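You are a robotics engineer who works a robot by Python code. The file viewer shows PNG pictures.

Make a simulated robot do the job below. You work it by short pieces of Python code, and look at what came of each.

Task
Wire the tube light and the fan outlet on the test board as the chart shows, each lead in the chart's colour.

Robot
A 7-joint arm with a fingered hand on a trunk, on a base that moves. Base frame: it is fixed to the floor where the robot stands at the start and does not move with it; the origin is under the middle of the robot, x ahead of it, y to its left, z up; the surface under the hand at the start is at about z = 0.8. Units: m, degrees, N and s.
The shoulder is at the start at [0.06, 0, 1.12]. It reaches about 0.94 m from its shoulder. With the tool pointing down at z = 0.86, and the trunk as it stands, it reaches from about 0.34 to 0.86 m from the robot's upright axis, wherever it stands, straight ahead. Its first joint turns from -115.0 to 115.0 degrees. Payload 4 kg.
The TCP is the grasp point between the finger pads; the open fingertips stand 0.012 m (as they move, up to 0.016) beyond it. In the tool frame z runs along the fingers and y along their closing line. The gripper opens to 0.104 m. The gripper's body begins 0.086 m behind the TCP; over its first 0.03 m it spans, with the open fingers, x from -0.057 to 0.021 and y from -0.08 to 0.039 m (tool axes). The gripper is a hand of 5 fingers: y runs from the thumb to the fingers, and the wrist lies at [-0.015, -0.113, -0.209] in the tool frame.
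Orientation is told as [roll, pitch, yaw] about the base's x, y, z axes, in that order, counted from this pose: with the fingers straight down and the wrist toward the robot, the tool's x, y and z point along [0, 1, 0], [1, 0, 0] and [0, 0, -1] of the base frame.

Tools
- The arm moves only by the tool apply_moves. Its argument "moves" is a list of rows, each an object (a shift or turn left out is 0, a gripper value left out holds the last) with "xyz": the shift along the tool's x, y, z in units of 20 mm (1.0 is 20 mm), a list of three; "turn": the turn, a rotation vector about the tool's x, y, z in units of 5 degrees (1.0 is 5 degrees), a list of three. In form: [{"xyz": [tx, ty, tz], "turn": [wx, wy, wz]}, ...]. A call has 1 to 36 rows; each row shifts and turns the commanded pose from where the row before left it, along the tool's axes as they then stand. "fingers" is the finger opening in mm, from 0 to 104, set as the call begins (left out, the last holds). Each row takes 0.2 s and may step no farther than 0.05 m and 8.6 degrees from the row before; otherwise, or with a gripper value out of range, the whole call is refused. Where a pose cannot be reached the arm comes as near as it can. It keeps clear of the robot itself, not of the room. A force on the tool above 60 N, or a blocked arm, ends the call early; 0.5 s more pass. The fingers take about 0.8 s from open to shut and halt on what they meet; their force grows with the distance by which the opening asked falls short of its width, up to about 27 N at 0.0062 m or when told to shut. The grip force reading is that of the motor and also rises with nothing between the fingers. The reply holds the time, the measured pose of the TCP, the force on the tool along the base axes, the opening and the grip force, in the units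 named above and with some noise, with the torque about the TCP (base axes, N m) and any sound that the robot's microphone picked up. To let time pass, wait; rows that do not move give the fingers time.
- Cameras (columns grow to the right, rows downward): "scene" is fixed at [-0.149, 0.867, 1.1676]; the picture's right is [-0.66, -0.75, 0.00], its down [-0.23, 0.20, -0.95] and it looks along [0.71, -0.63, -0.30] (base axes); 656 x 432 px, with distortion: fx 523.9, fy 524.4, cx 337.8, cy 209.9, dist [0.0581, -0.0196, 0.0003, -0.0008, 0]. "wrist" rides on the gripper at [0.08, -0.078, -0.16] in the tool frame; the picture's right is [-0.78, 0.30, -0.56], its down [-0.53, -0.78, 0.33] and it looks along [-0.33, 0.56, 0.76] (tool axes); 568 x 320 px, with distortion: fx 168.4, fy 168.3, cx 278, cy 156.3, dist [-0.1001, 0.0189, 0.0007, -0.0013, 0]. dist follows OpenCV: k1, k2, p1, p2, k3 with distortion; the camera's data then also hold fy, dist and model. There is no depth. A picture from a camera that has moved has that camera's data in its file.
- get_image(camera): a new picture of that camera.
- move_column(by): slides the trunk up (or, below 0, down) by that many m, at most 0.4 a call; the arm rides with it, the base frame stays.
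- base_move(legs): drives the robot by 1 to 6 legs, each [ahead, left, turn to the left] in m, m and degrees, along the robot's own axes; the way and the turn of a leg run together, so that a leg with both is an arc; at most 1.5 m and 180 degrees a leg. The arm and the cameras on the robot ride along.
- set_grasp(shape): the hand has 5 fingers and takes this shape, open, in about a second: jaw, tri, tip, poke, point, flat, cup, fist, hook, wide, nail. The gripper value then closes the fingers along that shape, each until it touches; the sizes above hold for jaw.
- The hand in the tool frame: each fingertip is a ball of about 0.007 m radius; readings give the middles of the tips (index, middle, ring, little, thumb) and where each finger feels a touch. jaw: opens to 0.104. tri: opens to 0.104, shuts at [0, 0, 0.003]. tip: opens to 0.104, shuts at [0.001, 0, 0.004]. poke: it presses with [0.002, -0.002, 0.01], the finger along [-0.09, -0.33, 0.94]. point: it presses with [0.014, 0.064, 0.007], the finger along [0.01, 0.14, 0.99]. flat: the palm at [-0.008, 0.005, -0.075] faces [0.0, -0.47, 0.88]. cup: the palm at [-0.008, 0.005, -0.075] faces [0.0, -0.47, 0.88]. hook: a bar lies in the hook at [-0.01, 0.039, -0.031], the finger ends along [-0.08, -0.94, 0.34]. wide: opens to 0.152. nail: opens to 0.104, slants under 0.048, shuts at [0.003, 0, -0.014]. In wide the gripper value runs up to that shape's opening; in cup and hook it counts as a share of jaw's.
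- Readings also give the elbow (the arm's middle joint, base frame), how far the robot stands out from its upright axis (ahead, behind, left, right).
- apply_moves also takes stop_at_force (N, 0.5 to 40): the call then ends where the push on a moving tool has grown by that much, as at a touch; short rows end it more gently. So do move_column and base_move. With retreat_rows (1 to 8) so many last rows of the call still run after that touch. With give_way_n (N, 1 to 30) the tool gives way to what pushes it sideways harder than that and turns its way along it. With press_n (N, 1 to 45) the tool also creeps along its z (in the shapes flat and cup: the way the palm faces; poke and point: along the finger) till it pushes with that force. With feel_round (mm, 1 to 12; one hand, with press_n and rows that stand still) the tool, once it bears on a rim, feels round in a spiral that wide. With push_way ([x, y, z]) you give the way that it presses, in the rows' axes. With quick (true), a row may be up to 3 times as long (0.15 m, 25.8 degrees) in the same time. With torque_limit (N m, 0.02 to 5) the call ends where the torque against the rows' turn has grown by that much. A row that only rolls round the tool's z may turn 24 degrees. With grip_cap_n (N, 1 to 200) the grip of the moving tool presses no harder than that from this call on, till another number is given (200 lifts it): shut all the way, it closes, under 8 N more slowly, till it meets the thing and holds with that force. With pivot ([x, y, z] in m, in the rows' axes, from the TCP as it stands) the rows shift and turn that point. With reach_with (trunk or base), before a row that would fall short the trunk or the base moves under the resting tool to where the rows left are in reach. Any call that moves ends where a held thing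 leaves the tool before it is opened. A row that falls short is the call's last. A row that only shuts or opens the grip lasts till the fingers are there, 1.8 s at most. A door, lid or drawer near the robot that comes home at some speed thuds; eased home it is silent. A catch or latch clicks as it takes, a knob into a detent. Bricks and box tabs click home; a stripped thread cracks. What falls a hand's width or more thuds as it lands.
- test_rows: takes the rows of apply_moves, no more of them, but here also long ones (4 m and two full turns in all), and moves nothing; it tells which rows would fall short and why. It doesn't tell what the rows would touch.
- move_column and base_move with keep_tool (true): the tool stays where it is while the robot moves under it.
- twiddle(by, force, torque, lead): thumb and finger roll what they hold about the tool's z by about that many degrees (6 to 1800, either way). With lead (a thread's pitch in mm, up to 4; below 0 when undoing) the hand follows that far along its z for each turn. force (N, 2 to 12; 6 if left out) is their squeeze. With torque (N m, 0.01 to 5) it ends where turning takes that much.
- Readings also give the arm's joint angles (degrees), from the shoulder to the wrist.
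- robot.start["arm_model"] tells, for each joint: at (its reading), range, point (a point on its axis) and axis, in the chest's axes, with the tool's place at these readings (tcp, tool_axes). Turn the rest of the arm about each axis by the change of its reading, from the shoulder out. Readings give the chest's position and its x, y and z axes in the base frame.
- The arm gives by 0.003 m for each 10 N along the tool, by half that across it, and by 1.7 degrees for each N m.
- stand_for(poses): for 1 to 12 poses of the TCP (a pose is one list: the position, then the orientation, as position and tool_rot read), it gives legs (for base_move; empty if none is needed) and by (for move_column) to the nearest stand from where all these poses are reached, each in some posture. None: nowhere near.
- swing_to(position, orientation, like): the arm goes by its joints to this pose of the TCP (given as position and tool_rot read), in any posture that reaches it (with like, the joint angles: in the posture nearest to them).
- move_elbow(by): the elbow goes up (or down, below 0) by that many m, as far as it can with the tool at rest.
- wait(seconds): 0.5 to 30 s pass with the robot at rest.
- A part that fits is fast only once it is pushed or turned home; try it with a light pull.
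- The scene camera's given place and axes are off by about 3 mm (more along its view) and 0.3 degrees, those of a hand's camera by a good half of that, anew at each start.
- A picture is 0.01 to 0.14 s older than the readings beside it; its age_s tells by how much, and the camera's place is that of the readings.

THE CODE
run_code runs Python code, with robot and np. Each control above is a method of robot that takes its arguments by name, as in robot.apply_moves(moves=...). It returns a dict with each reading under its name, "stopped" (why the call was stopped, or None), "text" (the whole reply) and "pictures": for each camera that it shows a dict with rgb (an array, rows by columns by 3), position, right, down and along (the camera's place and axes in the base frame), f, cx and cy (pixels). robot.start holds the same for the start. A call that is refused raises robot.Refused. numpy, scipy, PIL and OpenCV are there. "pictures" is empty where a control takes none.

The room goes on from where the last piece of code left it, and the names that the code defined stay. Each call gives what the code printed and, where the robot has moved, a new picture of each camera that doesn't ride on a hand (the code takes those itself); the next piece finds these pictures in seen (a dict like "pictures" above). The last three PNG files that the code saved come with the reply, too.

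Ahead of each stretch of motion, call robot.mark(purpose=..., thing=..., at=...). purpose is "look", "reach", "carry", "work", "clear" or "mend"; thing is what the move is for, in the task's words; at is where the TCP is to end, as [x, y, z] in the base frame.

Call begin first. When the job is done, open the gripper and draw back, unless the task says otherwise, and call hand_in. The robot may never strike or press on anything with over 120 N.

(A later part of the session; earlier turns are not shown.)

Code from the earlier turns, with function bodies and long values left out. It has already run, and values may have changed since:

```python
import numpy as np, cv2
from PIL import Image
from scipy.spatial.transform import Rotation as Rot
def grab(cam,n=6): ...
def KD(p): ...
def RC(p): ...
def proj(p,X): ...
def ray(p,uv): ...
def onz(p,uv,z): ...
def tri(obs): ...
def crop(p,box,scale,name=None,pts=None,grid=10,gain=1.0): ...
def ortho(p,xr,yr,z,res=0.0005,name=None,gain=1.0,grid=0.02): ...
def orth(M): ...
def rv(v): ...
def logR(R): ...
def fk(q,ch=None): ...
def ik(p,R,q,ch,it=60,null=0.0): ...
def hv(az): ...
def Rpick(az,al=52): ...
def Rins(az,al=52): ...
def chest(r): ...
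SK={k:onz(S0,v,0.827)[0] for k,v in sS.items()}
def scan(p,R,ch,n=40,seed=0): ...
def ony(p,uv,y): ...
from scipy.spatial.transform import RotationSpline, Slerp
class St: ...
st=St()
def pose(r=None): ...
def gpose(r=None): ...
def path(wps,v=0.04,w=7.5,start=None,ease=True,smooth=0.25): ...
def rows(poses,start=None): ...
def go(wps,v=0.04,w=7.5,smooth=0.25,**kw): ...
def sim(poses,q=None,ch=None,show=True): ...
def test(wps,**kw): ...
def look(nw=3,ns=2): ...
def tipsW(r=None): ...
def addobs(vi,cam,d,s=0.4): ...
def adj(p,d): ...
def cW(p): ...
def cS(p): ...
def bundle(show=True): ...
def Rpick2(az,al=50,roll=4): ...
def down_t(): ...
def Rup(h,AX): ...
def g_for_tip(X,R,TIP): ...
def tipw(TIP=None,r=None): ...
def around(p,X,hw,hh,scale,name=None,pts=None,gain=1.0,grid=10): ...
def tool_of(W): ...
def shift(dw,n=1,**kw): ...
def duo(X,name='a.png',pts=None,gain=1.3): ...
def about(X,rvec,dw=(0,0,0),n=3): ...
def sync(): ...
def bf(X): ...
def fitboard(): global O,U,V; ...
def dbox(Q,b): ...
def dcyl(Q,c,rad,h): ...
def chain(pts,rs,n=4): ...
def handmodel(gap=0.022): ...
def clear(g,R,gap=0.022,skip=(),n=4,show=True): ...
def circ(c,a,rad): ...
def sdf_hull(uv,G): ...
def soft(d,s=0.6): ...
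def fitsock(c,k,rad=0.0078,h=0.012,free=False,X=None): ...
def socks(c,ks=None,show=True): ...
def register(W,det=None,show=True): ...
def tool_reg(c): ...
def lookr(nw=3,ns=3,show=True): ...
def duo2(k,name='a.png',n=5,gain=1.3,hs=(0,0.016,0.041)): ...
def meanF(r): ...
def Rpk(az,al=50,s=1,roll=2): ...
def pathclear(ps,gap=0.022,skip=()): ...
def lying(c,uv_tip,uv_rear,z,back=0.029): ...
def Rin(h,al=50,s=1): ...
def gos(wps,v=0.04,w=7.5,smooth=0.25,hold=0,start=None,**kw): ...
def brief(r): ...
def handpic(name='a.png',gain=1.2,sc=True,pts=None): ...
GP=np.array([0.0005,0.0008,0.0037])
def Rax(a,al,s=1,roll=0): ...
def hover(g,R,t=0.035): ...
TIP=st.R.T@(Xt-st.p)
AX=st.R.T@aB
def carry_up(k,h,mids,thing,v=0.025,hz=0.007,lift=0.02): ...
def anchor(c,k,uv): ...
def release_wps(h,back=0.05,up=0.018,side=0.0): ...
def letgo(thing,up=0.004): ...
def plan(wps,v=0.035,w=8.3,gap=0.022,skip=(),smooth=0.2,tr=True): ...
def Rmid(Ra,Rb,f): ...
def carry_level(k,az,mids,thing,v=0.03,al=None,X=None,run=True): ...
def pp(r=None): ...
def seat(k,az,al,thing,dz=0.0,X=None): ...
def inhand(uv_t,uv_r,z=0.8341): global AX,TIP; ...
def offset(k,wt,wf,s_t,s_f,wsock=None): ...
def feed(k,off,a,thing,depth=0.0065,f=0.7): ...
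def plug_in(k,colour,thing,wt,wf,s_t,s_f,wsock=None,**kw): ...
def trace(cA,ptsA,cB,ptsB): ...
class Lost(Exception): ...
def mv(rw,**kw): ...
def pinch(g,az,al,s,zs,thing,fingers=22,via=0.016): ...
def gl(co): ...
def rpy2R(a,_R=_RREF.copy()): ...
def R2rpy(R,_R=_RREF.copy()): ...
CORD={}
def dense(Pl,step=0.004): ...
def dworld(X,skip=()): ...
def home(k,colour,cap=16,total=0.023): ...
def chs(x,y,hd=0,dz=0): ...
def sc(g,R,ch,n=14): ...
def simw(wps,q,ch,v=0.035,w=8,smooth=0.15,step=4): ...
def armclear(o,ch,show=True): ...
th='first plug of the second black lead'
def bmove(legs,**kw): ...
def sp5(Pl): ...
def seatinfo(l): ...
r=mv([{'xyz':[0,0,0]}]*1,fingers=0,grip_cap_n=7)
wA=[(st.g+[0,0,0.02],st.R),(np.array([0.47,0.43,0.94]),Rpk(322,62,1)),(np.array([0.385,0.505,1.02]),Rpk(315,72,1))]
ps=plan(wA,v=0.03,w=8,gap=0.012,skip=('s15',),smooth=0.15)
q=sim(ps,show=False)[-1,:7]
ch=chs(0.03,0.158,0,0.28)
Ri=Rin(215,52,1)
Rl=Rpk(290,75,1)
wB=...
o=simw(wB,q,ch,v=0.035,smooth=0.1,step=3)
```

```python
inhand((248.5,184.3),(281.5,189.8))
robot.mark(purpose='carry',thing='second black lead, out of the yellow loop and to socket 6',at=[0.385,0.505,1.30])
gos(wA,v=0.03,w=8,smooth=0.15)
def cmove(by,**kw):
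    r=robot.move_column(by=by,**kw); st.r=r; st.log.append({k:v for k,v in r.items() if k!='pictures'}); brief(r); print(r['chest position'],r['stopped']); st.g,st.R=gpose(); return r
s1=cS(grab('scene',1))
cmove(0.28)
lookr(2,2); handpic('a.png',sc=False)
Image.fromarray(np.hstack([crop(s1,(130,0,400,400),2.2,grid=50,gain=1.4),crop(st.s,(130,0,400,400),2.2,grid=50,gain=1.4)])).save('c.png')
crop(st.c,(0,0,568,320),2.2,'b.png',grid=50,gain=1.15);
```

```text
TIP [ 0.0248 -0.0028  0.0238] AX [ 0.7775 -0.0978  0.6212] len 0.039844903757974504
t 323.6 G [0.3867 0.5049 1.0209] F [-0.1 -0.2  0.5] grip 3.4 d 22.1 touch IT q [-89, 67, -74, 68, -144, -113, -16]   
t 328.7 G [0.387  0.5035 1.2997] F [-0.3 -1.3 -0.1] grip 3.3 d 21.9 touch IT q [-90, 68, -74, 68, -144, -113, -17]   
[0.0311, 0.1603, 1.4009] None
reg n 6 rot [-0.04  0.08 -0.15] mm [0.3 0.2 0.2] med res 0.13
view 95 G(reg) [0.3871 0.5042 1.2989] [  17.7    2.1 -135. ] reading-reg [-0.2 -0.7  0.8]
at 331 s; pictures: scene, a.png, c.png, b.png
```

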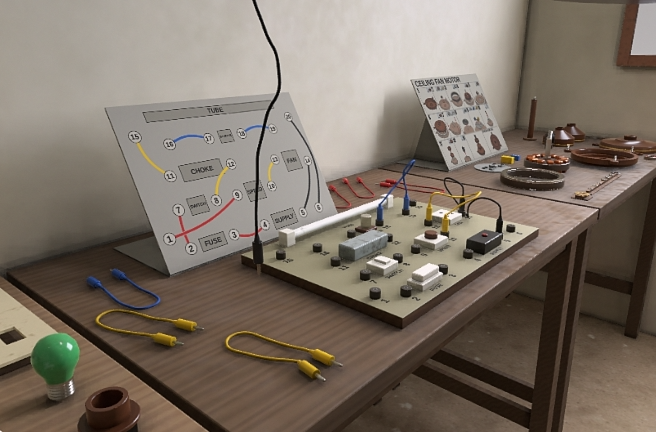

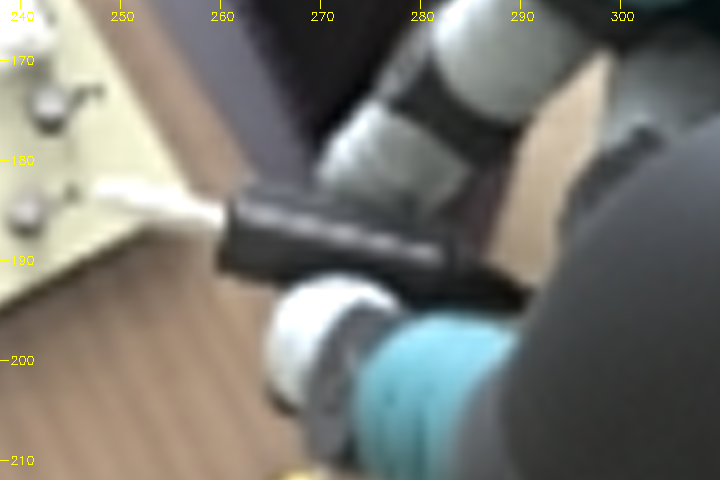

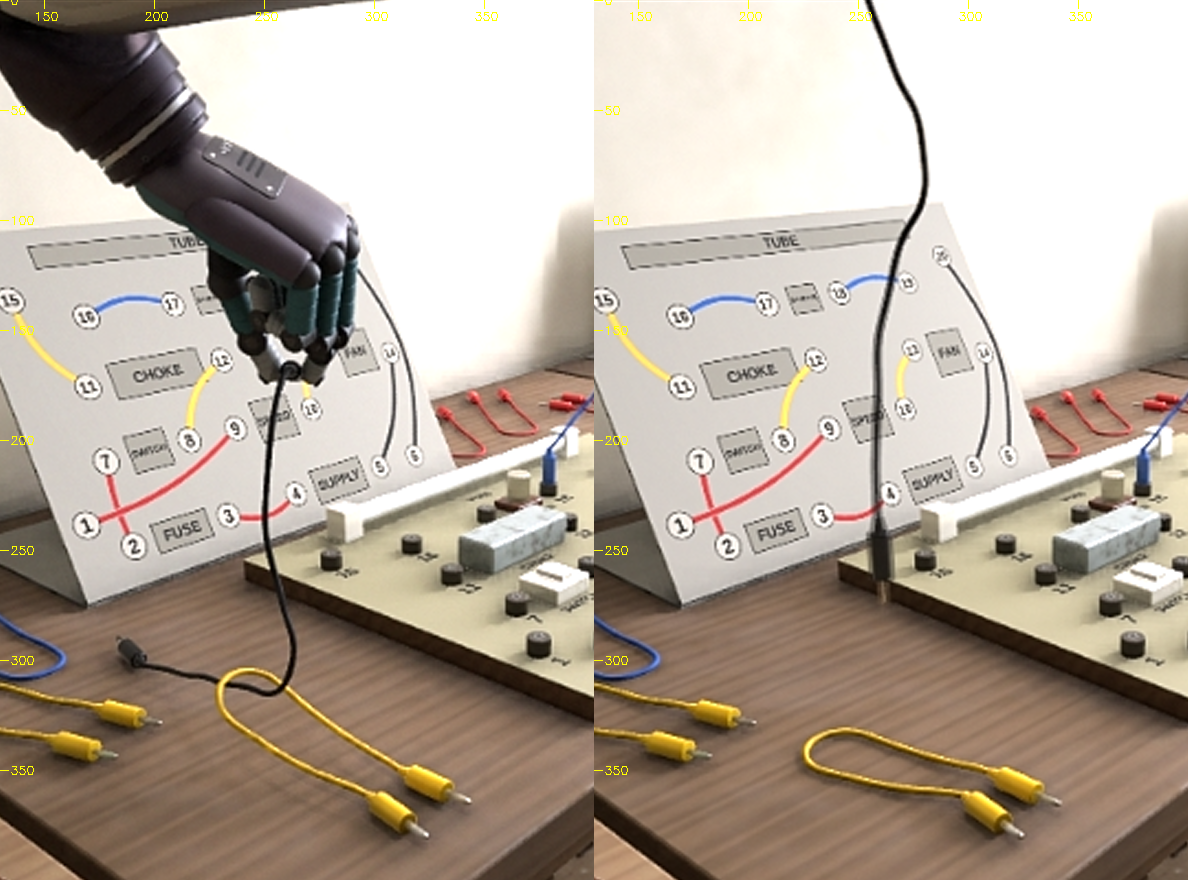

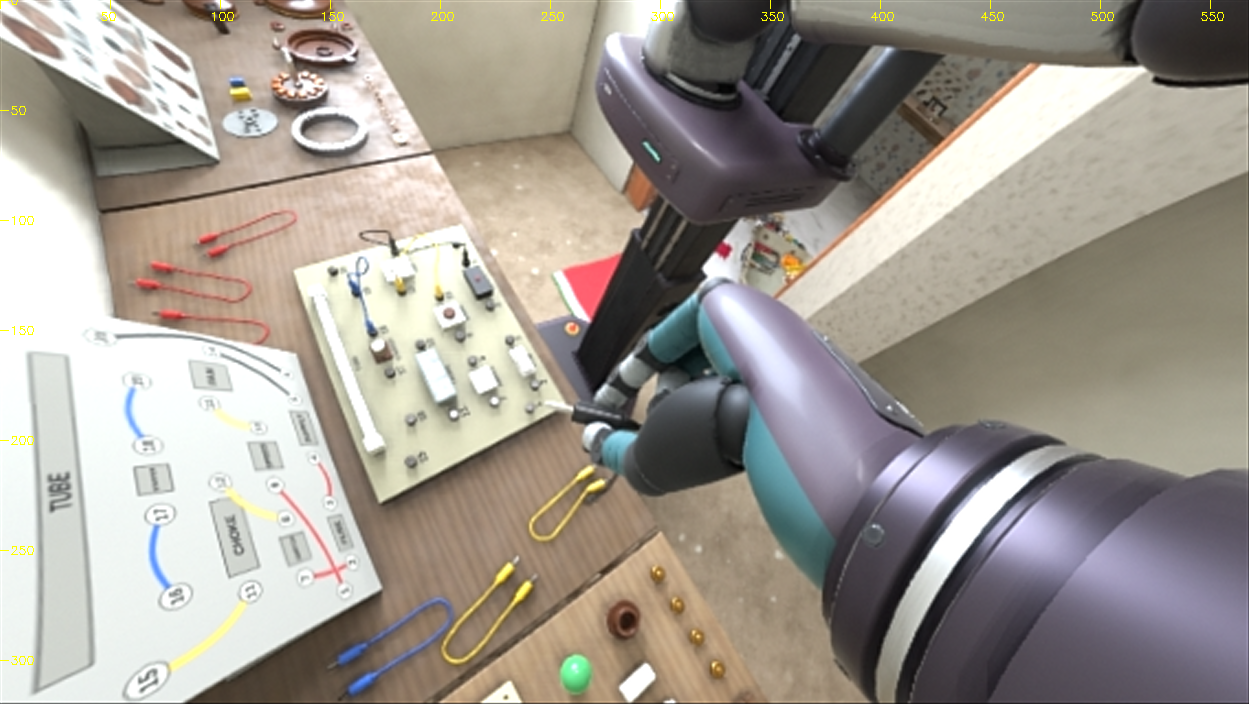

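```python
def retime(wps,v,w,start,smooth=0.2,r0=6,r1=4):
    """path with soft start and end (r0, r1 rows of ramp)"""
    fine=path(wps,v=v/8,w=w/8,start=start,ease=False,smooth=smooth*64) if False else None
    base=[start]+path(wps,v=v,w=w,start=start,ease=False,smooth=smooth)
    L=len(base)-1; n=int(np.ceil(L+(r0+r1)/2)); t=np.arange(1,n+1)-0.5
    sp=np.minimum(1,np.minimum(t/max(r0,1e-6),(n-t)/max(r1,1e-6))); u=np.cumsum(sp)/sp.sum()*L
    P_=np.array([b_[0] for b_ in base]); sl=Slerp(np.arange(L+1),Rot.from_matrix([b_[1] for b_ in base]))
    return [(np.array([np.interp(x,np.arange(L+1),P_[:,k]) for k in range(3)]),sl(min(x,L)).as_matrix()) for x in u]
def runps(ps,**kw):
    rw=rows(ps,start=(st.g,st.R))
    for i in range(0,len(rw),36): r=mv(rw[i:i+36],**kw)
    st.g,st.R=ps[-1]; return r
def testps(ps):
    q=ps if len(ps)<=36 else ps[1::2]+([ps[-1]] if len(ps)%2 else [])
    t=robot.test_rows(moves=rows(q,start=(st.g,st.R)))['text'].split('\n')[0]; print(t); return t.startswith('every')
inhand_ok=True
Ri=Rup(210,AX); gi=g_for_tip(SK[6]+[0,0,0.007],Ri,TIP); Rl=Rpk(290,75,1); Rh=Rup(200,AX)
wB=[(np.array([0.41,0.41,1.355]),Rpk(303,78,1)),(np.array([0.42,0.15,1.36]),Rmid(Rl,Rh,0.35)),(np.array([0.47,-0.07,1.345]),Rmid(Rl,Rh,0.75)),(np.array([0.555,-0.17,1.27]),Rh),(np.array([0.555,-0.175,1.225]),Rh)]
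psB=retime(wB,0.033,8,(st.g,st.R),smooth=0.15,r0=6,r1=6); print(len(psB)); o=sim(psB); testps(psB)
wC=[(np.array([0.54,-0.17,1.16]),Rh),(np.array([0.46,-0.14,1.04]),Rh),(np.array([0.375,-0.065,0.92]),Ri),(gi+[0,0,0.014],Ri),(gi,Ri)]
psC=retime(wC,0.028,8,psB[-1],smooth=0.15,r0=2,r1=3); sim(psC,o[-1,:7]); pathclear(psC,0.012,skip=('s6',))
```

```text
30
sim n 30 end [  56.   67.    3.   53. -130.  -99.  -10.    0.] min [ -88.   35.  -86.   53. -152. -111.  -35.    0.] max [  56.   67.    3.  103. -129.  -99.   -9.    0.]
every row is in reach
sim n 19 end [  51.  102.  -18.   66. -122.  -85.  -60.    0.] min [  51.   68.  -18.   54. -131.  -99.  -60.    0.] max [  56.  102.    3.   68. -122.  -85.  -11.    0.]
path clearance [(30.2, 'tips', 'p5', 18), (31.9, 'tips', 'p5', 17), (39.3, 'tips', 'p5', 16)]
at 332 s; pictures: scene
```

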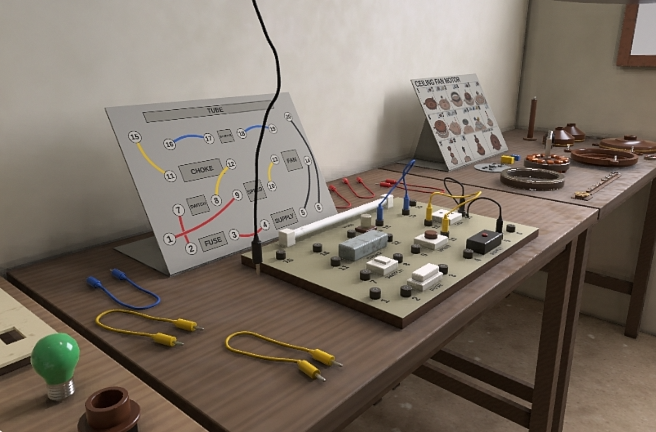

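```python
wB=[(np.array([0.41,0.41,1.355]),Rpk(303,78,1)),(np.array([0.41,0.15,1.36]),Rmid(Rl,Rh,0.35)),(np.array([0.44,-0.08,1.36]),Rmid(Rl,Rh,0.75)),(np.array([0.52,-0.165,1.33]),Rh),(np.array([0.55,-0.175,1.235]),Rh)]
psB=retime(wB,0.033,8,(st.g,st.R),smooth=0.15,r0=6,r1=6)
robot.mark(purpose='carry',thing='second black lead to socket 6',at=[float(x) for x in gi])
if testps(psB):
    runps(psB); lookr(2,2); handpic('a.png',sc=False)
    crop(st.c,(0,0,568,320),2.2,'b.png',grid=50,gain=1.15); crop(st.s,(360,0,600,260),4,'c.png',grid=20,gain=1.3)
```

```text
every row is in reach
t 339.2 G [ 0.5478 -0.1739  1.237 ] F [ 0.7  0.2 -1.1] grip 2.8 d 21.9 touch IT q [47, 65, -17, 57, -116, -106, -16]   
reg n 9 rot [ 0.04  0.08 -0.04] mm [ 0.  -0.  -0.1] med res 0.16
view 96 G(reg) [ 0.5471 -0.1744  1.2371] [-51.3  -5.3 110. ] reading-reg [ 0.6  0.5 -0.2]
at 341 s; pictures: scene, a.png, b.png, c.png
```

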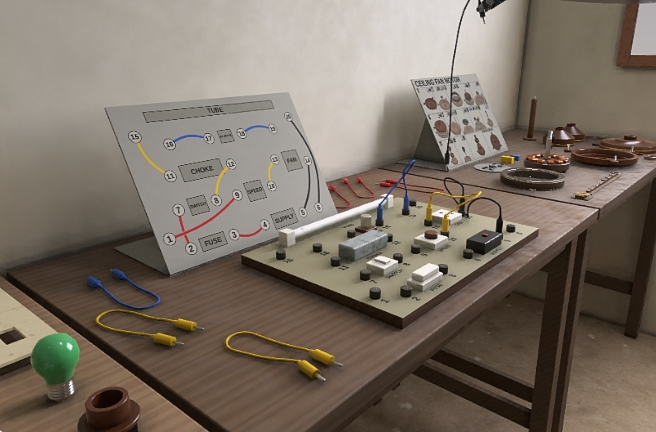

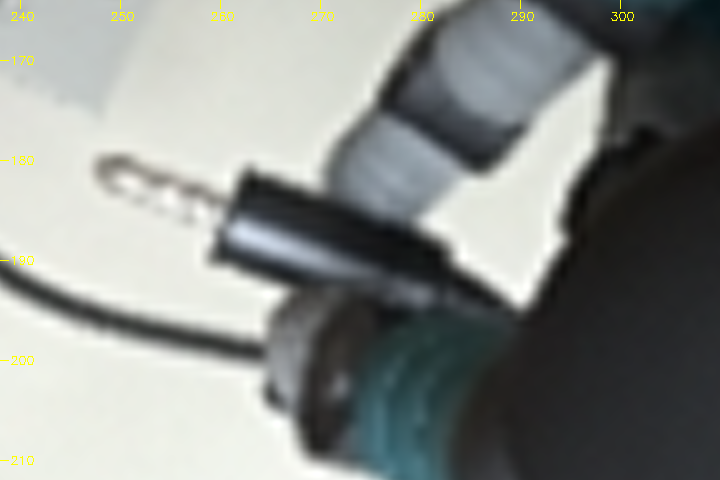

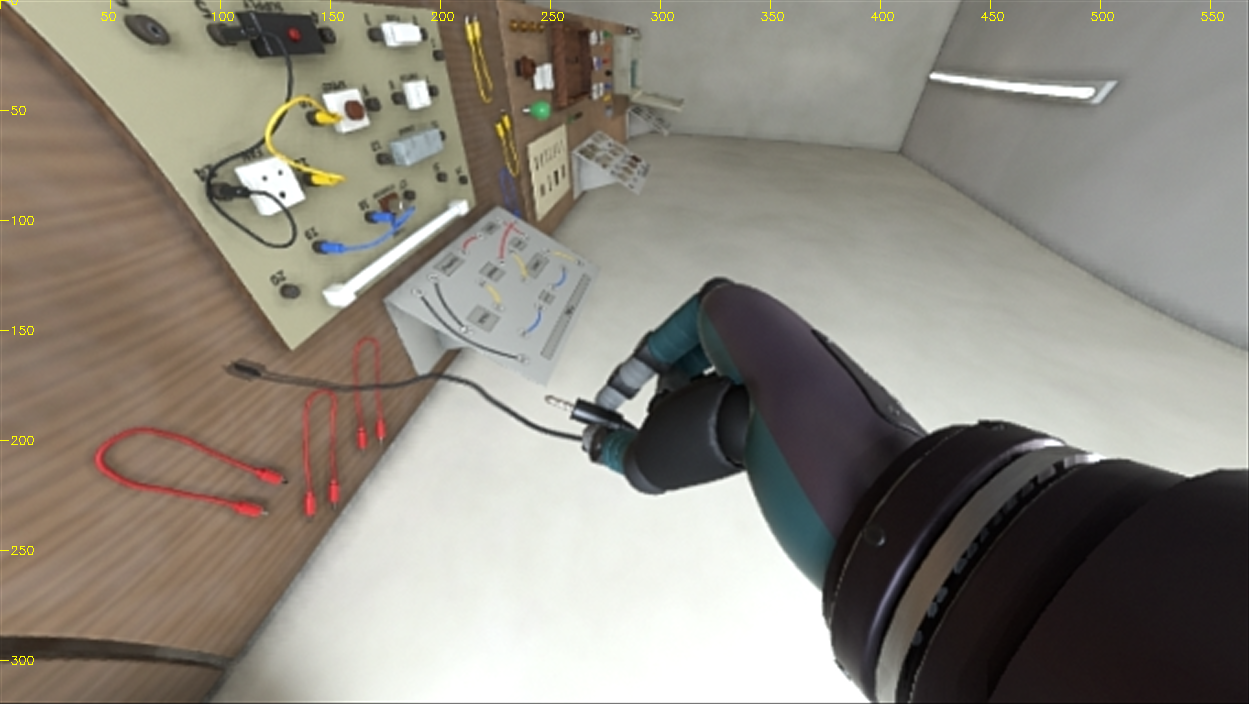

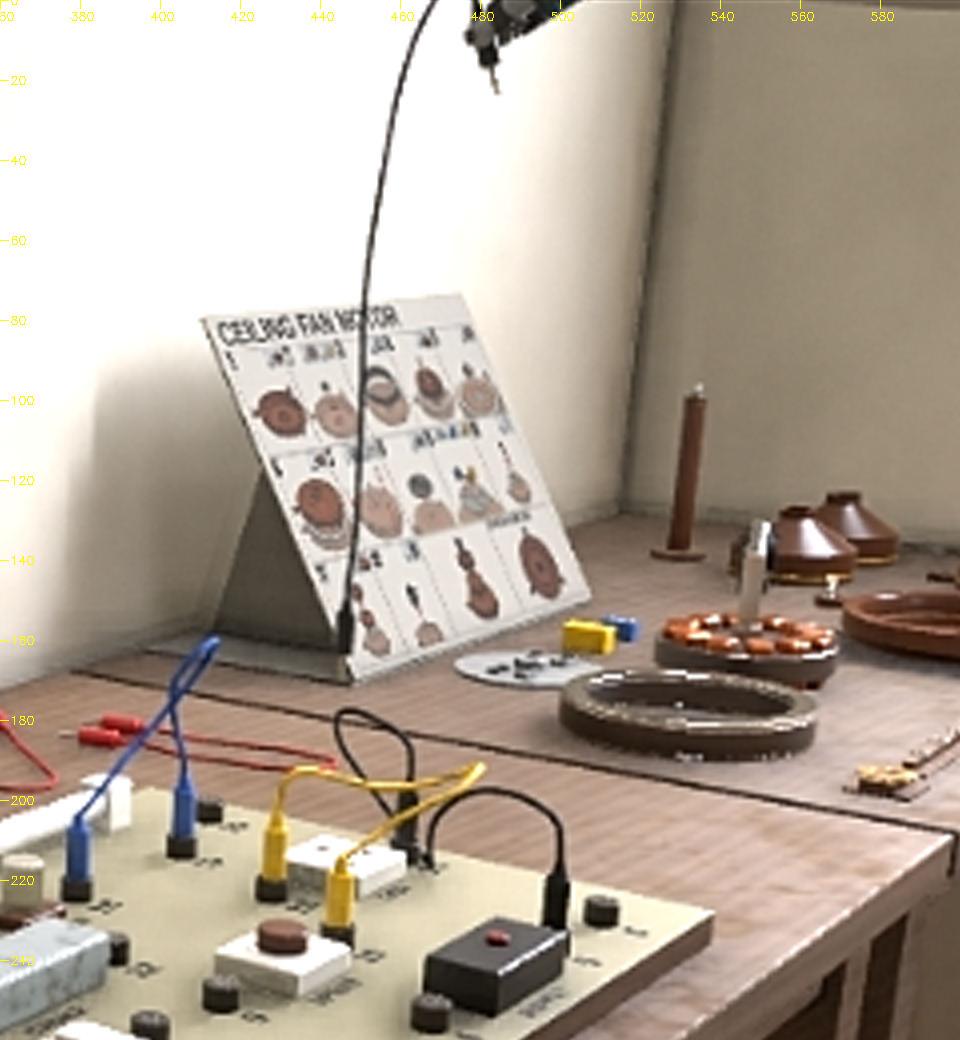

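```python
lookr(4,4)
Image.fromarray(np.hstack([crop(st.c,(240,170,296,202),14,grid=5),crop(st.s,(468,0,500,32),14,grid=5,gain=1.0)])).save('a.png')
print('hanging tip',tri([(st.c,(102.5,166.3)),(st.s,(446,169.5))]))
crop(st.c,(80,0,160,140),8,'b.png',grid=10,gain=1.2);
```

```text
reg n 10 rot [ 0.04  0.07 -0.03] mm [ 0.  -0.1 -0. ] med res 0.17
view 97 G(reg) [ 0.5472 -0.1743  1.2371] [-51.3  -5.3 110. ] reading-reg [ 0.5  0.4 -0.1]
hanging tip (array([ 0.597 , -0.1509,  0.8809]), [array([-1.94, -0.75]), array([-1.13, -0.81])])
at 341 s; pictures: a.png, b.png
```

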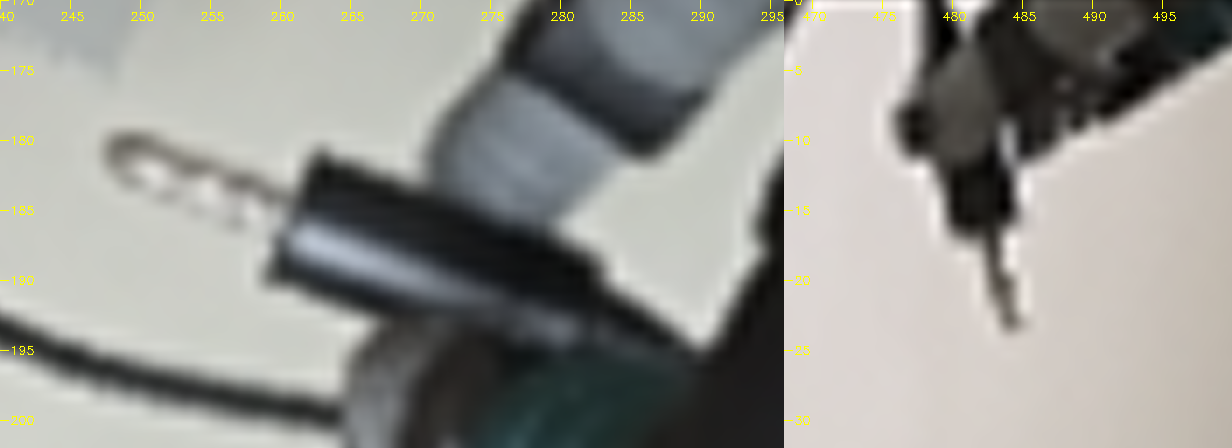

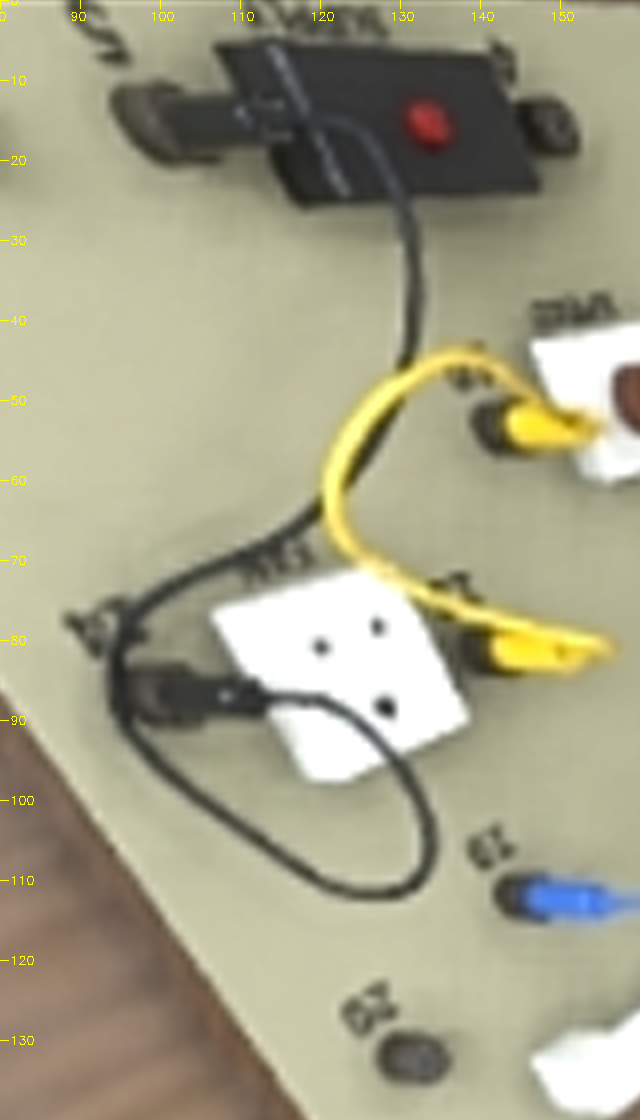

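```python
def inhand3(wt,wf,s_t,s_f):
    global TIP,AX
    Xt,e=tri([(st.c,wt),(st.s,s_t)]); Xf,e2=tri([(st.c,wf),(st.s,s_f)])
    Pt=(np.array([Xt,Xf])-st.p)@st.R; a1=(Pt[0]-Pt[1])/np.linalg.norm(Pt[0]-Pt[1]); a2=(Pt[0]-GP)/np.linalg.norm(Pt[0]-GP)
    print('res',e,e2,'tip',Pt[0],'axis',a1,'from pinch',a2,'len',np.linalg.norm(Pt[0]-Pt[1]),'al',np.degrees(np.arctan2(a1[0],a1[2])),np.degrees(np.arctan2(a2[0],a2[2])))
    TIP=Pt[0]; AX=a1
inhand3((247.7,180.7),(260.9,185.6),(484.5,23.6),(482.3,16.0))
Tk=trace(st.c,[(113,87),(121,87.5),(129,94),(134,104),(131,110.5),(124,111),(112,104),(101,96),(95,88)],st.s,np.array([(411,790),(410,745),(385,720),(350,708),(335,722),(345,755),(370,790),(400,835),(415,862)])/4+[360,0]); print(np.round(Tk,3))
for h in (200,210,220):
    Ri=Rup(h,AX); gi=g_for_tip(SK[6]+[0,0,0.007],Ri,TIP); print(h,end=' '); clear(gi-[0,0,0.028],Ri,0.012,skip=('s6',))
```

```text
res [array([-0.36, -0.08]), array([-0.05, -0.2 ])] [array([-0.17, -0.03]), array([-0.01, -0.1 ])] tip [ 0.0297 -0.0027  0.0161] axis [ 0.9558 -0.0619  0.2874] from pinch [ 0.9155 -0.1083  0.3875] len 0.016371379223068305 al 73.26660926796012 67.06076233113428
[[ 0.474 -0.036  0.842  0.   ]
 [ 0.472 -0.046  0.881  0.   ]
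 [ 0.486 -0.043  0.892  0.   ]
 [ 0.507 -0.042  0.895  0.   ]
 [ 0.521 -0.047  0.884  0.   ]
 [ 0.516 -0.064  0.887  0.   ]
 [ 0.505 -0.057  0.849  0.   ]
 [ 0.488 -0.06   0.83   0.   ]
 [ 0.472 -0.056  0.817  0.   ]]
200 [(18.2, 'thumb', 'board'), (18.9, 'index', 'board'), (28.4, 'index', 'p5'), (29.2, 'tips', 'p5')]
210 [(18.2, 'thumb', 'board'), (18.9, 'index', 'board'), (30.7, 'tips', 's5'), (30.8, 'tips', 'p5')]
220 [(18.2, 'thumb', 'board'), (18.9, 'index', 'board'), (27.4, 'cam', 'table'), (32.5, 'tips', 's5')]
at 341 s; pictures: none, as the robot has not moved
```

```python
CORD['k14']=dense(np.vstack([SK[14]+[0,0,0.035],Tk[1:,:3]]))
AX=np.array([np.sin(np.radians(70.5)),-0.07,np.cos(np.radians(70.5))]); AX/=np.linalg.norm(AX)
Ri=Rup(207,AX); gi=g_for_tip(SK[6]+[0,0,0.008],Ri,TIP)
wC=[(np.array([0.545,-0.18,1.16]),st.R),(np.array([0.51,-0.175,1.09]),st.R),(np.array([0.43,-0.145,0.99]),Rmid(st.R,Ri,0.4)),(np.array([0.365,-0.07,0.915]),Ri),(gi+[0,0,0.014],Ri),(gi,Ri)]
psC=retime(wC,0.028,8,(st.g,st.R),smooth=0.12,r0=3,r1=3); sim(psC); pathclear(psC,0.012,skip=('s6',))
if testps(psC):
    runps(psC); duo2(6,hs=(0,0.008,0.024,0.049),gain=1.2)
    crop(st.c,(0,0,568,320),2.2,'b.png',grid=50,gain=1.15); crop(st.s,(360,140,560,280),5,'c.png',grid=20,gain=1.3)
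```

```text
sim n 20 end [  63.  110.  -11.   57. -125.  -92.  -70.    0.] min [  50.   65.  -11.   54. -128. -103.  -70.    0.] max [  64.  110.   -5.   60. -120.  -92.  -15.    0.]
path clearance [(29.9, 'tips', 'p5', 19), (32.2, 'tips', 'p5', 18), (40.8, 'tips', 'p5', 17)]
every row is in reach
t 346.7 G [ 0.3482 -0.0366  0.87  ] F [-0.1 -0.8 -1. ] grip 3.4 d 21.9 touch IT q [61, 110, -14, 58, -121, -94, -72]   
register: few sockets [3]
reg n 1 rot [0.11 0.06 0.02] mm [ 0.3 -0.5 -0.1] med res 0.1
view 98 G(reg) [ 0.3491 -0.0355  0.8681] [-70.5  -4.2 116.9] reading-reg [-0.9 -1.1  1.9]
at 347 s; pictures: scene, a.png, b.png, c.png
```

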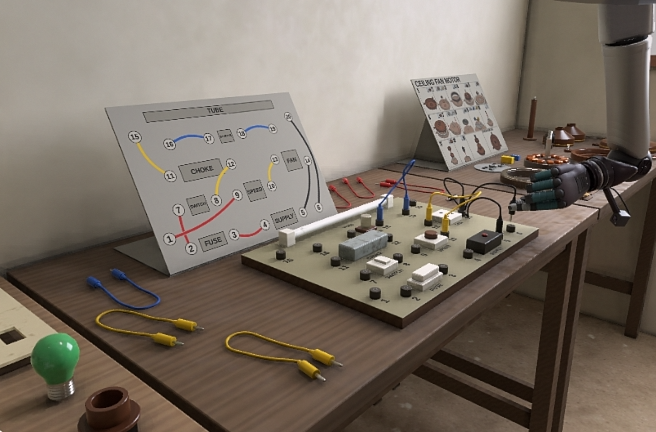

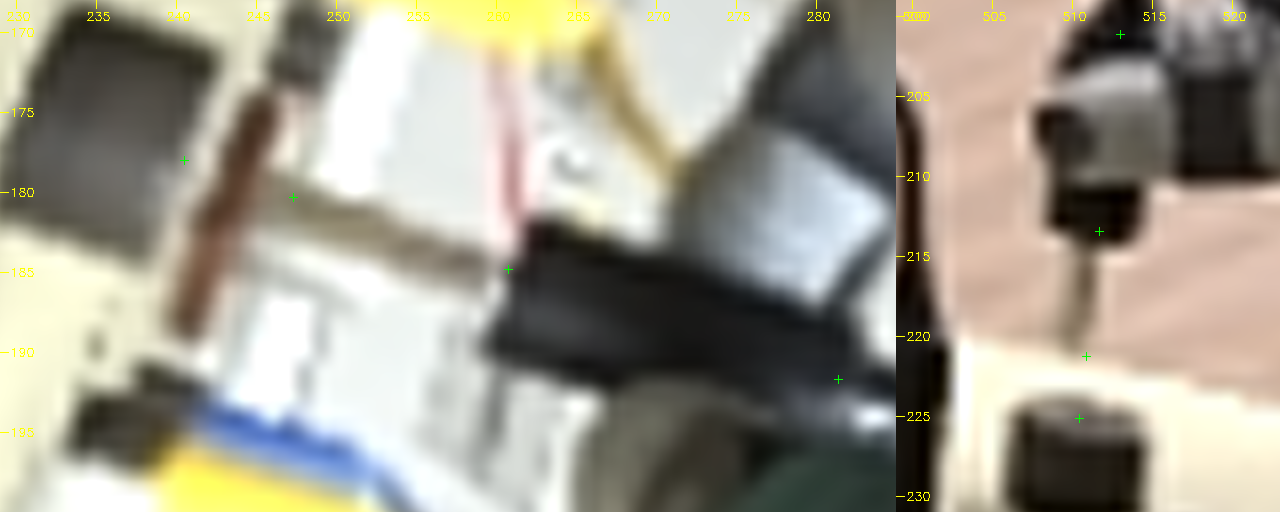

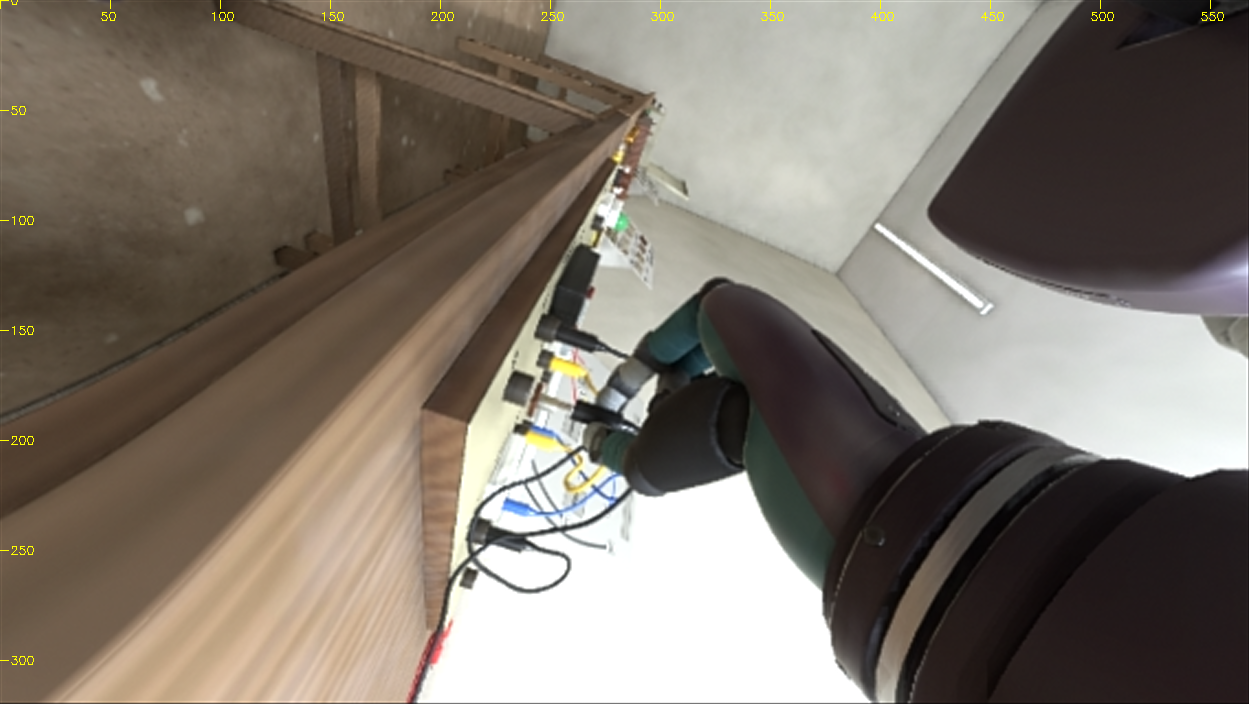

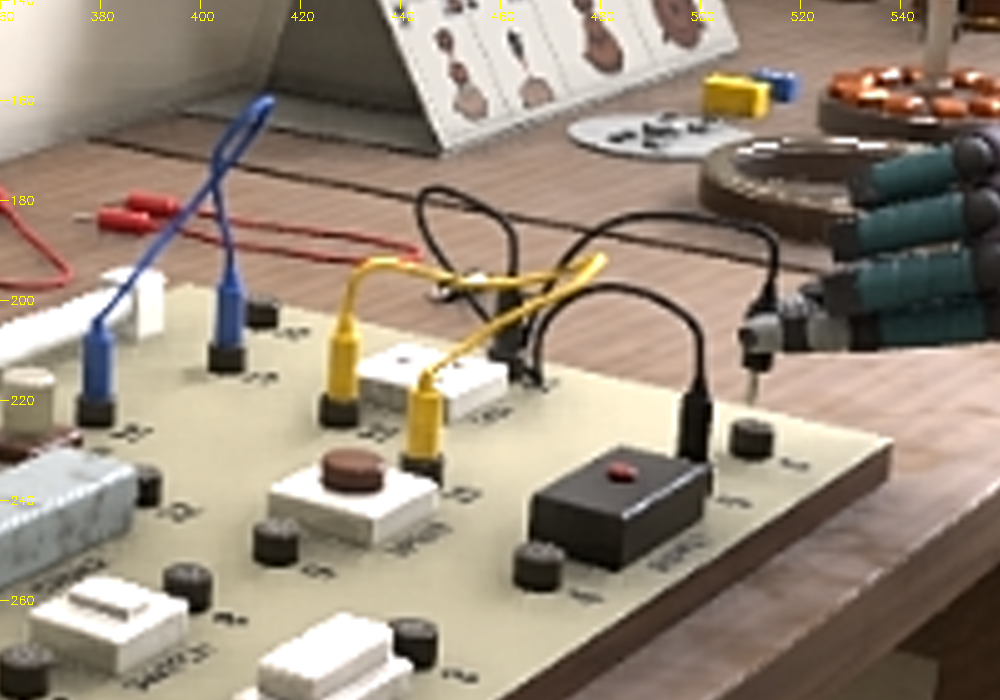

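```python
plug_in(6,'black',th,(247.2,181.0),(260.6,185.7),(509.9,221.2),(511.3,213.7),wsock=(240.6,178.3))
print(st.plugged)
crop(st.s,(360,140,560,280),5,'c.png',grid=20,gain=1.3);
```

```text
tip mm [1.5 1.  8. ] [array([0.02, 0.02]), array([0.  , 0.02])] lean [-2.6 -3.5] len 15.8
t 348.9 G [ 0.3477 -0.0368  0.8569] F [-0.3  0.2  2.9] grip 7.5 d 20.9 touch IT q [60, 110, -14, 58, -120, -91, -71]   
t 349.8 G [ 0.3474 -0.0367  0.8565] F [-0.6  0.6  2.9] grip 8.0 d 20.3 touch IT q [60, 110, -14, 58, -120, -91, -71]   
t 352.0 G [ 0.3462 -0.0362  0.8407] F [-0.3 -0.4 10.5] grip 16.2 d 19.7 touch IT q [67, 112, -5, 54, -132, -87, -67] heard: snap  
register: few sockets []
view 99 G(reg) [ 0.3477 -0.036   0.8396] [-68.3  -2.8 116.6] reading-reg [-1.5 -0.2  1.1]
{19: 'blue', 18: 'blue', 13: 'yellow', 10: 'yellow', 14: 'black', 5: 'black', 6: 'black'}
at 352 s; pictures: scene, a.png, c.png
```

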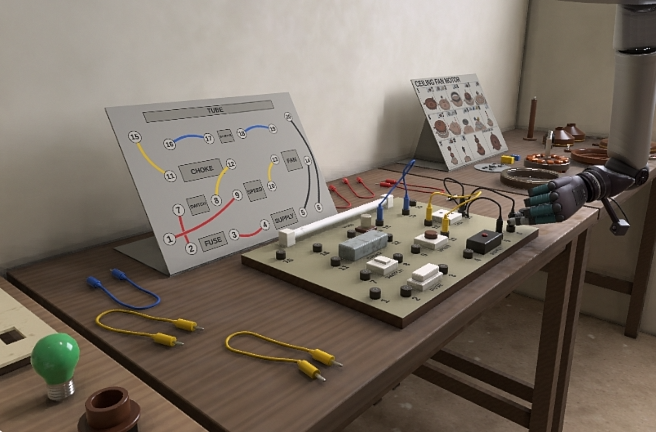

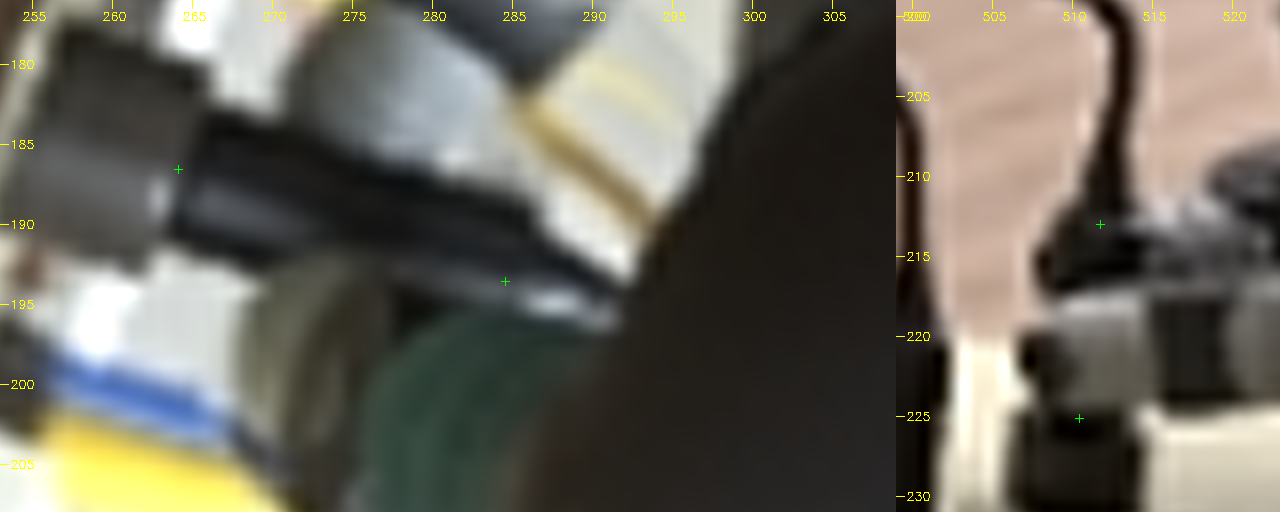

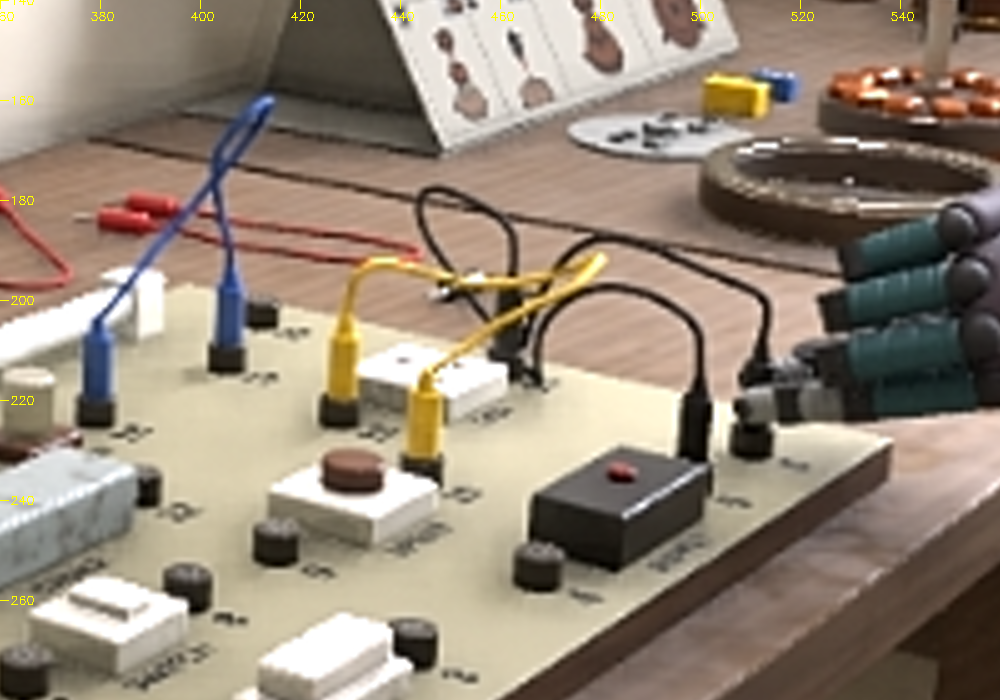

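```python
v88=st.views[88]['c']
ortho(v88,(0.40,0.80),(0.44,0.76),0.805,res=0.0005,name='a.png',gain=1.4,grid=0.02)
gBl,azBl=lying(v88,(32.0,255.5),(97.5,251.0),0.805,back=0.0305)
for al_ in (70,78,85):
    clear(np.r_[gBl[:2],0.808],Rpk(azBl,al_,1),0.022,n=6)
for bx,by,dz in ((0.03,0.36,0),(0.04,0.40,0),(0.04,0.40,-0.06)):
    ch=chs(bx,by,0,dz); print('base',bx,by,dz)
    print(' blue',sc(np.r_[gBl[:2],0.808],Rpk(azBl,78,1),ch,20))
    print(' 17',sc(SK[17]+[0,0,0.014],Rin(185,52,1),ch,12))
    print(' 8',sc(SK[8]+[0,0,0.014],Rin(185,52,1),ch,12))
    print(' 11',sc(SK[11]+[0,0,0.014],Rin(170,52,1),ch,12))
for k,hs_ in ((16,(150,165,180,195,210,225)),(17,(150,165,180,195,210)),(12,(150,165,180,195,210)),(8,(150,170,190,210)),(15,(130,150,170,190)),(11,(130,150,170,190))):
    for h in hs_:
        print(k,h,end=' '); clear(SK[k]+[0,0,0.013],Rin(h,52,1),0.022,skip=('s%d'%k,'board'),n=3)
```

```text
az 7.8 len 40.6 pinch [0.6806 0.6005 0.805 ]
[(8.6, 'curl', 'chart'), (10.4, 'index', 'chart'), (12.0, 'index', 'table'), (17.4, 'thumb', 'table'), (21.6, 'palm', 'chart'), (23.4, 'curl', 'table')]
[(8.8, 'curl', 'chart'), (11.5, 'index', 'chart'), (12.3, 'index', 'table'), (18.1, 'palm', 'chart'), (18.2, 'thumb', 'table'), (27.2, 'curl', 'table')]
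[(8.5, 'curl', 'chart'), (12.4, 'index', 'table'), (12.8, 'index', 'chart'), (17.4, 'palm', 'chart'), (18.6, 'thumb', 'table'), (28.9, 'curl', 'table')]
base 0.03 0.36 0
 blue [[-11, 84, 55, 53, 87, -89, -30], [-60, 104, -97, 53, 69, 78, 99], [-40, 74, -16, 53, -23, 63, 134], [-60, 105, -99, 53, -108, -79, -82]]
 17 [[97, 101, 75, 106, -49, 39, -134], [60, 58, 21, 106, -116, -49, -38], [18, 62, -30, 106, -84, -84, -45], [27, 58, -18, 106, 89, 75, 135]]
 8 [[70, 53, 13, 125, -115, -52, -58], [30, 58, -28, 125, -94, -84, -66], [36, 56, -22, 125, 83, 78, 114]]
 11 [[82, 73, 45, 136, -52, -23, -112], [102, 100, 60, 137, -137, 18, -45], [10, 56, -19, 136, -57, -80, -65], [35, 53, 3, 136, 119, 63, 104]]
base 0.04 0.4 0
 blue [[-5, 82, 55, 63, 87, -87, -27], [-62, 106, -97, 63, 73, 75, 92], [-42, 71, -22, 63, -18, 56, 131], [-62, 98, -85, 63, -121, -68, -85]]
 17 [[100, 103, 77, 102, -47, 46, -139], [98, 137, 107, 102, -84, 77, -123], [59, 58, 15, 102, -118, -55, -37], [25, 62, -28, 102, -90, -85, -44], [30, 60, -21, 102, 86, 79, 136]]
 8 [[68, 53, 5, 120, -118, -60, -55], [40, 57, -25, 120, 78, 82, 116]]
 11 [[82, 65, 38, 134, -77, -27, -86], [104, 89, 57, 134, -126, 5, -52], [16, 57, -24, 134, -65, -82, -64], [34, 53, -6, 134, 110, 68, 110]]
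base 0.04 0.4 -0.06
 blue [[-5, 73, 52, 65, 94, -88, -29], [-63, 99, -96, 65, 67, 77, 88], [-38, 63, -15, 65, -27, 61, 132], [-62, 102, -101, 65, -108, -79, -93]]
 17 [[100, 97, 82, 105, -44, 47, -133], [96, 131, 112, 105, -80, 78, -115], [60, 49, 16, 105, -119, -58, -30], [23, 53, -30, 105, -94, -85, -39], [32, 50, -20, 105, 81, 78, 142]]
 8 [[112, 155, 123, 123, -86, 107, -114], [69, 42, 7, 123, -122, -63, -47], [34, 48, -33, 123, -105, -87, -58], [36, 47, -30, 123, 74, 85, 123]]
 11 [[79, 48, 39, 138, -83, -33, -68], [6, 47, -36, 138, -70, -84, -54], [26, 40, -16, 138, 106, 69, 122]]
16 150 [(8.2, 'thumb', 'choke'), (27.4, 'tips', 'choke'), (27.5, 'cam', 'fuse')]
16 165 [(10.5, 'thumb', 'choke'), (20.1, 'cam', 'fuse'), (31.6, 'tips', 'choke')]
16 180 [(12.9, 'thumb', 'choke'), (23.4, 'cam', 'fuse'), (29.7, 'curl', 'choke')]
16 195 [(17.4, 'thumb', 'choke'), (25.8, 'index', 'choke'), (28.6, 'curl', 'choke')]
16 210 [(16.9, 'index', 'choke'), (19.1, 'cam', 'knob'), (23.2, 'thumb', 'choke')]
16 225 [(0.7, 'wrist', 'cord1819'), (8.4, 'index', 'choke'), (20.7, 'cam', 'p10')]
17 150 [(8.6, 'thumb', 'choke'), (13.5, 'tips', 'can'), (14.6, 'tips', 'starter')]
17 165 [(10.7, 'tips', 'can'), (13.3, 'tips', 'starter'), (13.6, 'thumb', 'can')]
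17 180 [(5.5, 'thumb', 'can'), (9.4, 'tips', 'can'), (12.7, 'tips', 'starter')]
17 195 [(-1.1, 'thumb', 'can'), (9.3, 'tips', 'can'), (10.0, 'index', 'choke')]
17 210 [(-17.8, 'cam', 'y1013'), (-2.6, 'thumb', 'can'), (7.2, 'index', 'choke')]
12 150 [(-3.7, 'index', 'choke'), (3.2, 'tips', 'choke'), (15.7, 'curl', 'choke')]
12 165 [(-3.7, 'index', 'choke'), (0.8, 'tips', 'choke'), (15.7, 'curl', 'choke')]
12 180 [(-3.7, 'index', 'choke'), (-0.5, 'tips', 'choke'), (15.8, 'curl', 'choke')]
12 195 [(-3.7, 'index', 'choke'), (-0.6, 'tips', 'choke'), (16.3, 'curl', 'choke')]
12 210 [(-16.1, 'cam', 'k5'), (-4.9, 'cam', 'p5'), (-1.6, 'index', 'choke')]
8 150 [(4.9, 'tips', 'switch'), (5.3, 'index', 'switch'), (23.5, 'thumb', 'fuse')]
8 170 [(2.5, 'tips', 'switch'), (5.3, 'index', 'switch'), (24.7, 'curl', 'switch')]
8 190 [(1.8, 'tips', 'switch'), (5.3, 'index', 'switch'), (23.2, 'index', 'fuse')]
8 210 [(2.7, 'tips', 'switch'), (5.9, 'index', 'switch'), (19.6, 'index', 'fuse')]
15 130 [(37.0, 'tips', 'tube'), (40.3, 'index', 'table'), (41.8, 'tips', 's16')]
15 150 [(35.1, 'tips', 'tube'), (38.1, 'tips', 's16'), (39.2, 'cam', 's1')]
15 170 [(27.5, 'cam', 'fuse'), (28.6, 'tips', 'tube'), (33.1, 'thumb', 's16')]
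15 190 [(22.4, 'tips', 'tube'), (25.4, 'cam', 'switch'), (29.7, 'thumb', 's16')]
11 130 [(6.1, 'tips', 'choke'), (17.5, 'thumb', 'choke'), (18.6, 'thumb', 'switch')]
11 150 [(1.2, 'tips', 'choke'), (8.3, 'thumb', 'choke'), (17.7, 'thumb', 'switch')]
11 170 [(-1.9, 'tips', 'choke'), (1.1, 'thumb', 'choke'), (20.5, 'thumb', 'switch')]
11 190 [(-2.8, 'tips', 'choke'), (0.1, 'thumb', 'choke'), (24.9, 'thumb', 'switch')]
at 352 s; pictures: a.png
```

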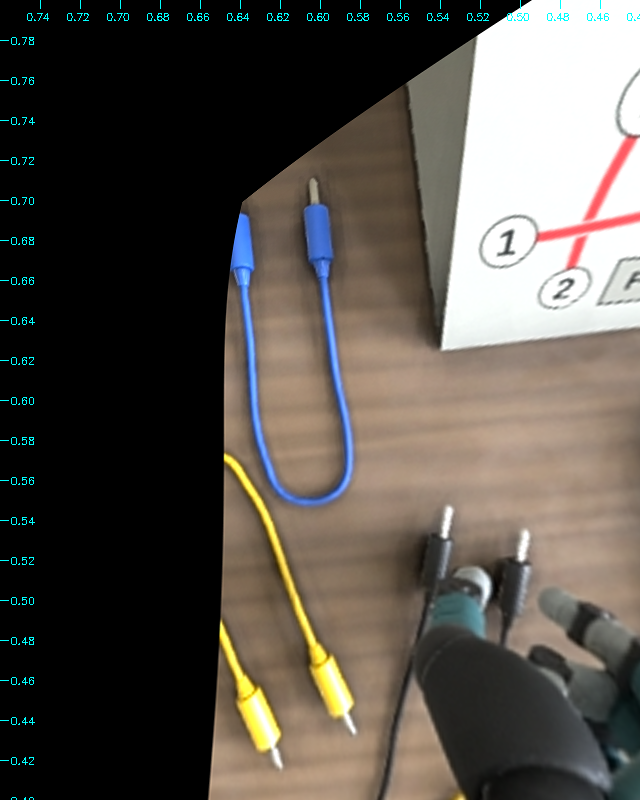

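```python
def moved(c,d): 
    q=dict(c); q['position']=np.array(c['position'])-np.array(d); return q
Sa=st.s
print('chest corner',tri([(Sa,(586,218)),(moved(Sa,[0.03,0.158,0]),(500,243))]))
v95=st.views[95]['c']; v98=st.views[98]['c']; v83=st.views[83]['c']; v81=st.views[81]['c']; v87=st.views[87]['c']
# left legs seen from view 98: azimuth of the leg's edges
for uv in ((300,20),(330,55),(450,95),(480,110),(560,128),(590,112),(470,45),(600,90)):
    d=ray(v98,np.array(uv)/2.2)[0]; P_=v98['position']; 
    t=(0.64-P_[1])/d[1]; print(uv,np.round(P_+d*t,3))
for uv in ((548,270),(572,262),(528,425),(553,425)):
    d=ray(Sa,uv)[0]; t=(-0.31-Sa['position'][1])/d[1]; print('right leg',np.round(Sa['position']+d*t,3))
print('table corners',onz(Sa,[(600,210),(7,271)],0.8),onz(v95,[(655/2.2,530/2.2),(434/2.2,153/2.2)],0.8))
ortho(v95,(-0.4,0.5),(-0.3,0.9),0.25,res=0.002,name='a.png',gain=1.5,grid=0.1);
```

```text
chest corner (array([0.1238, 0.1772, 0.9449]), [array([0.48, 1.28]), array([-0.5 , -1.44])])
(300, 20) [0.229 0.64  0.113]
(330, 55) [0.272 0.64  0.177]
(450, 95) [0.271 0.64  0.439]
(480, 110) [0.279 0.64  0.505]
(560, 128) [0.259 0.64  0.671]
(590, 112) [0.212 0.64  0.719]
(470, 45) [0.173 0.64  0.462]
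(600, 90) [0.169 0.64  0.725]
right leg [ 0.391 -0.31   0.639]
right leg [ 0.337 -0.31   0.677]
right leg [ 0.393 -0.31   0.186]
right leg [ 0.329 -0.31   0.227]
table corners [[ 0.3131 -0.3601  0.8   ]
 [ 0.829   0.7282  0.8   ]] [[ 0.2001  0.6499  0.8   ]
 [ 0.3206 -0.3726  0.8   ]]
at 352 s; pictures: a.png
```

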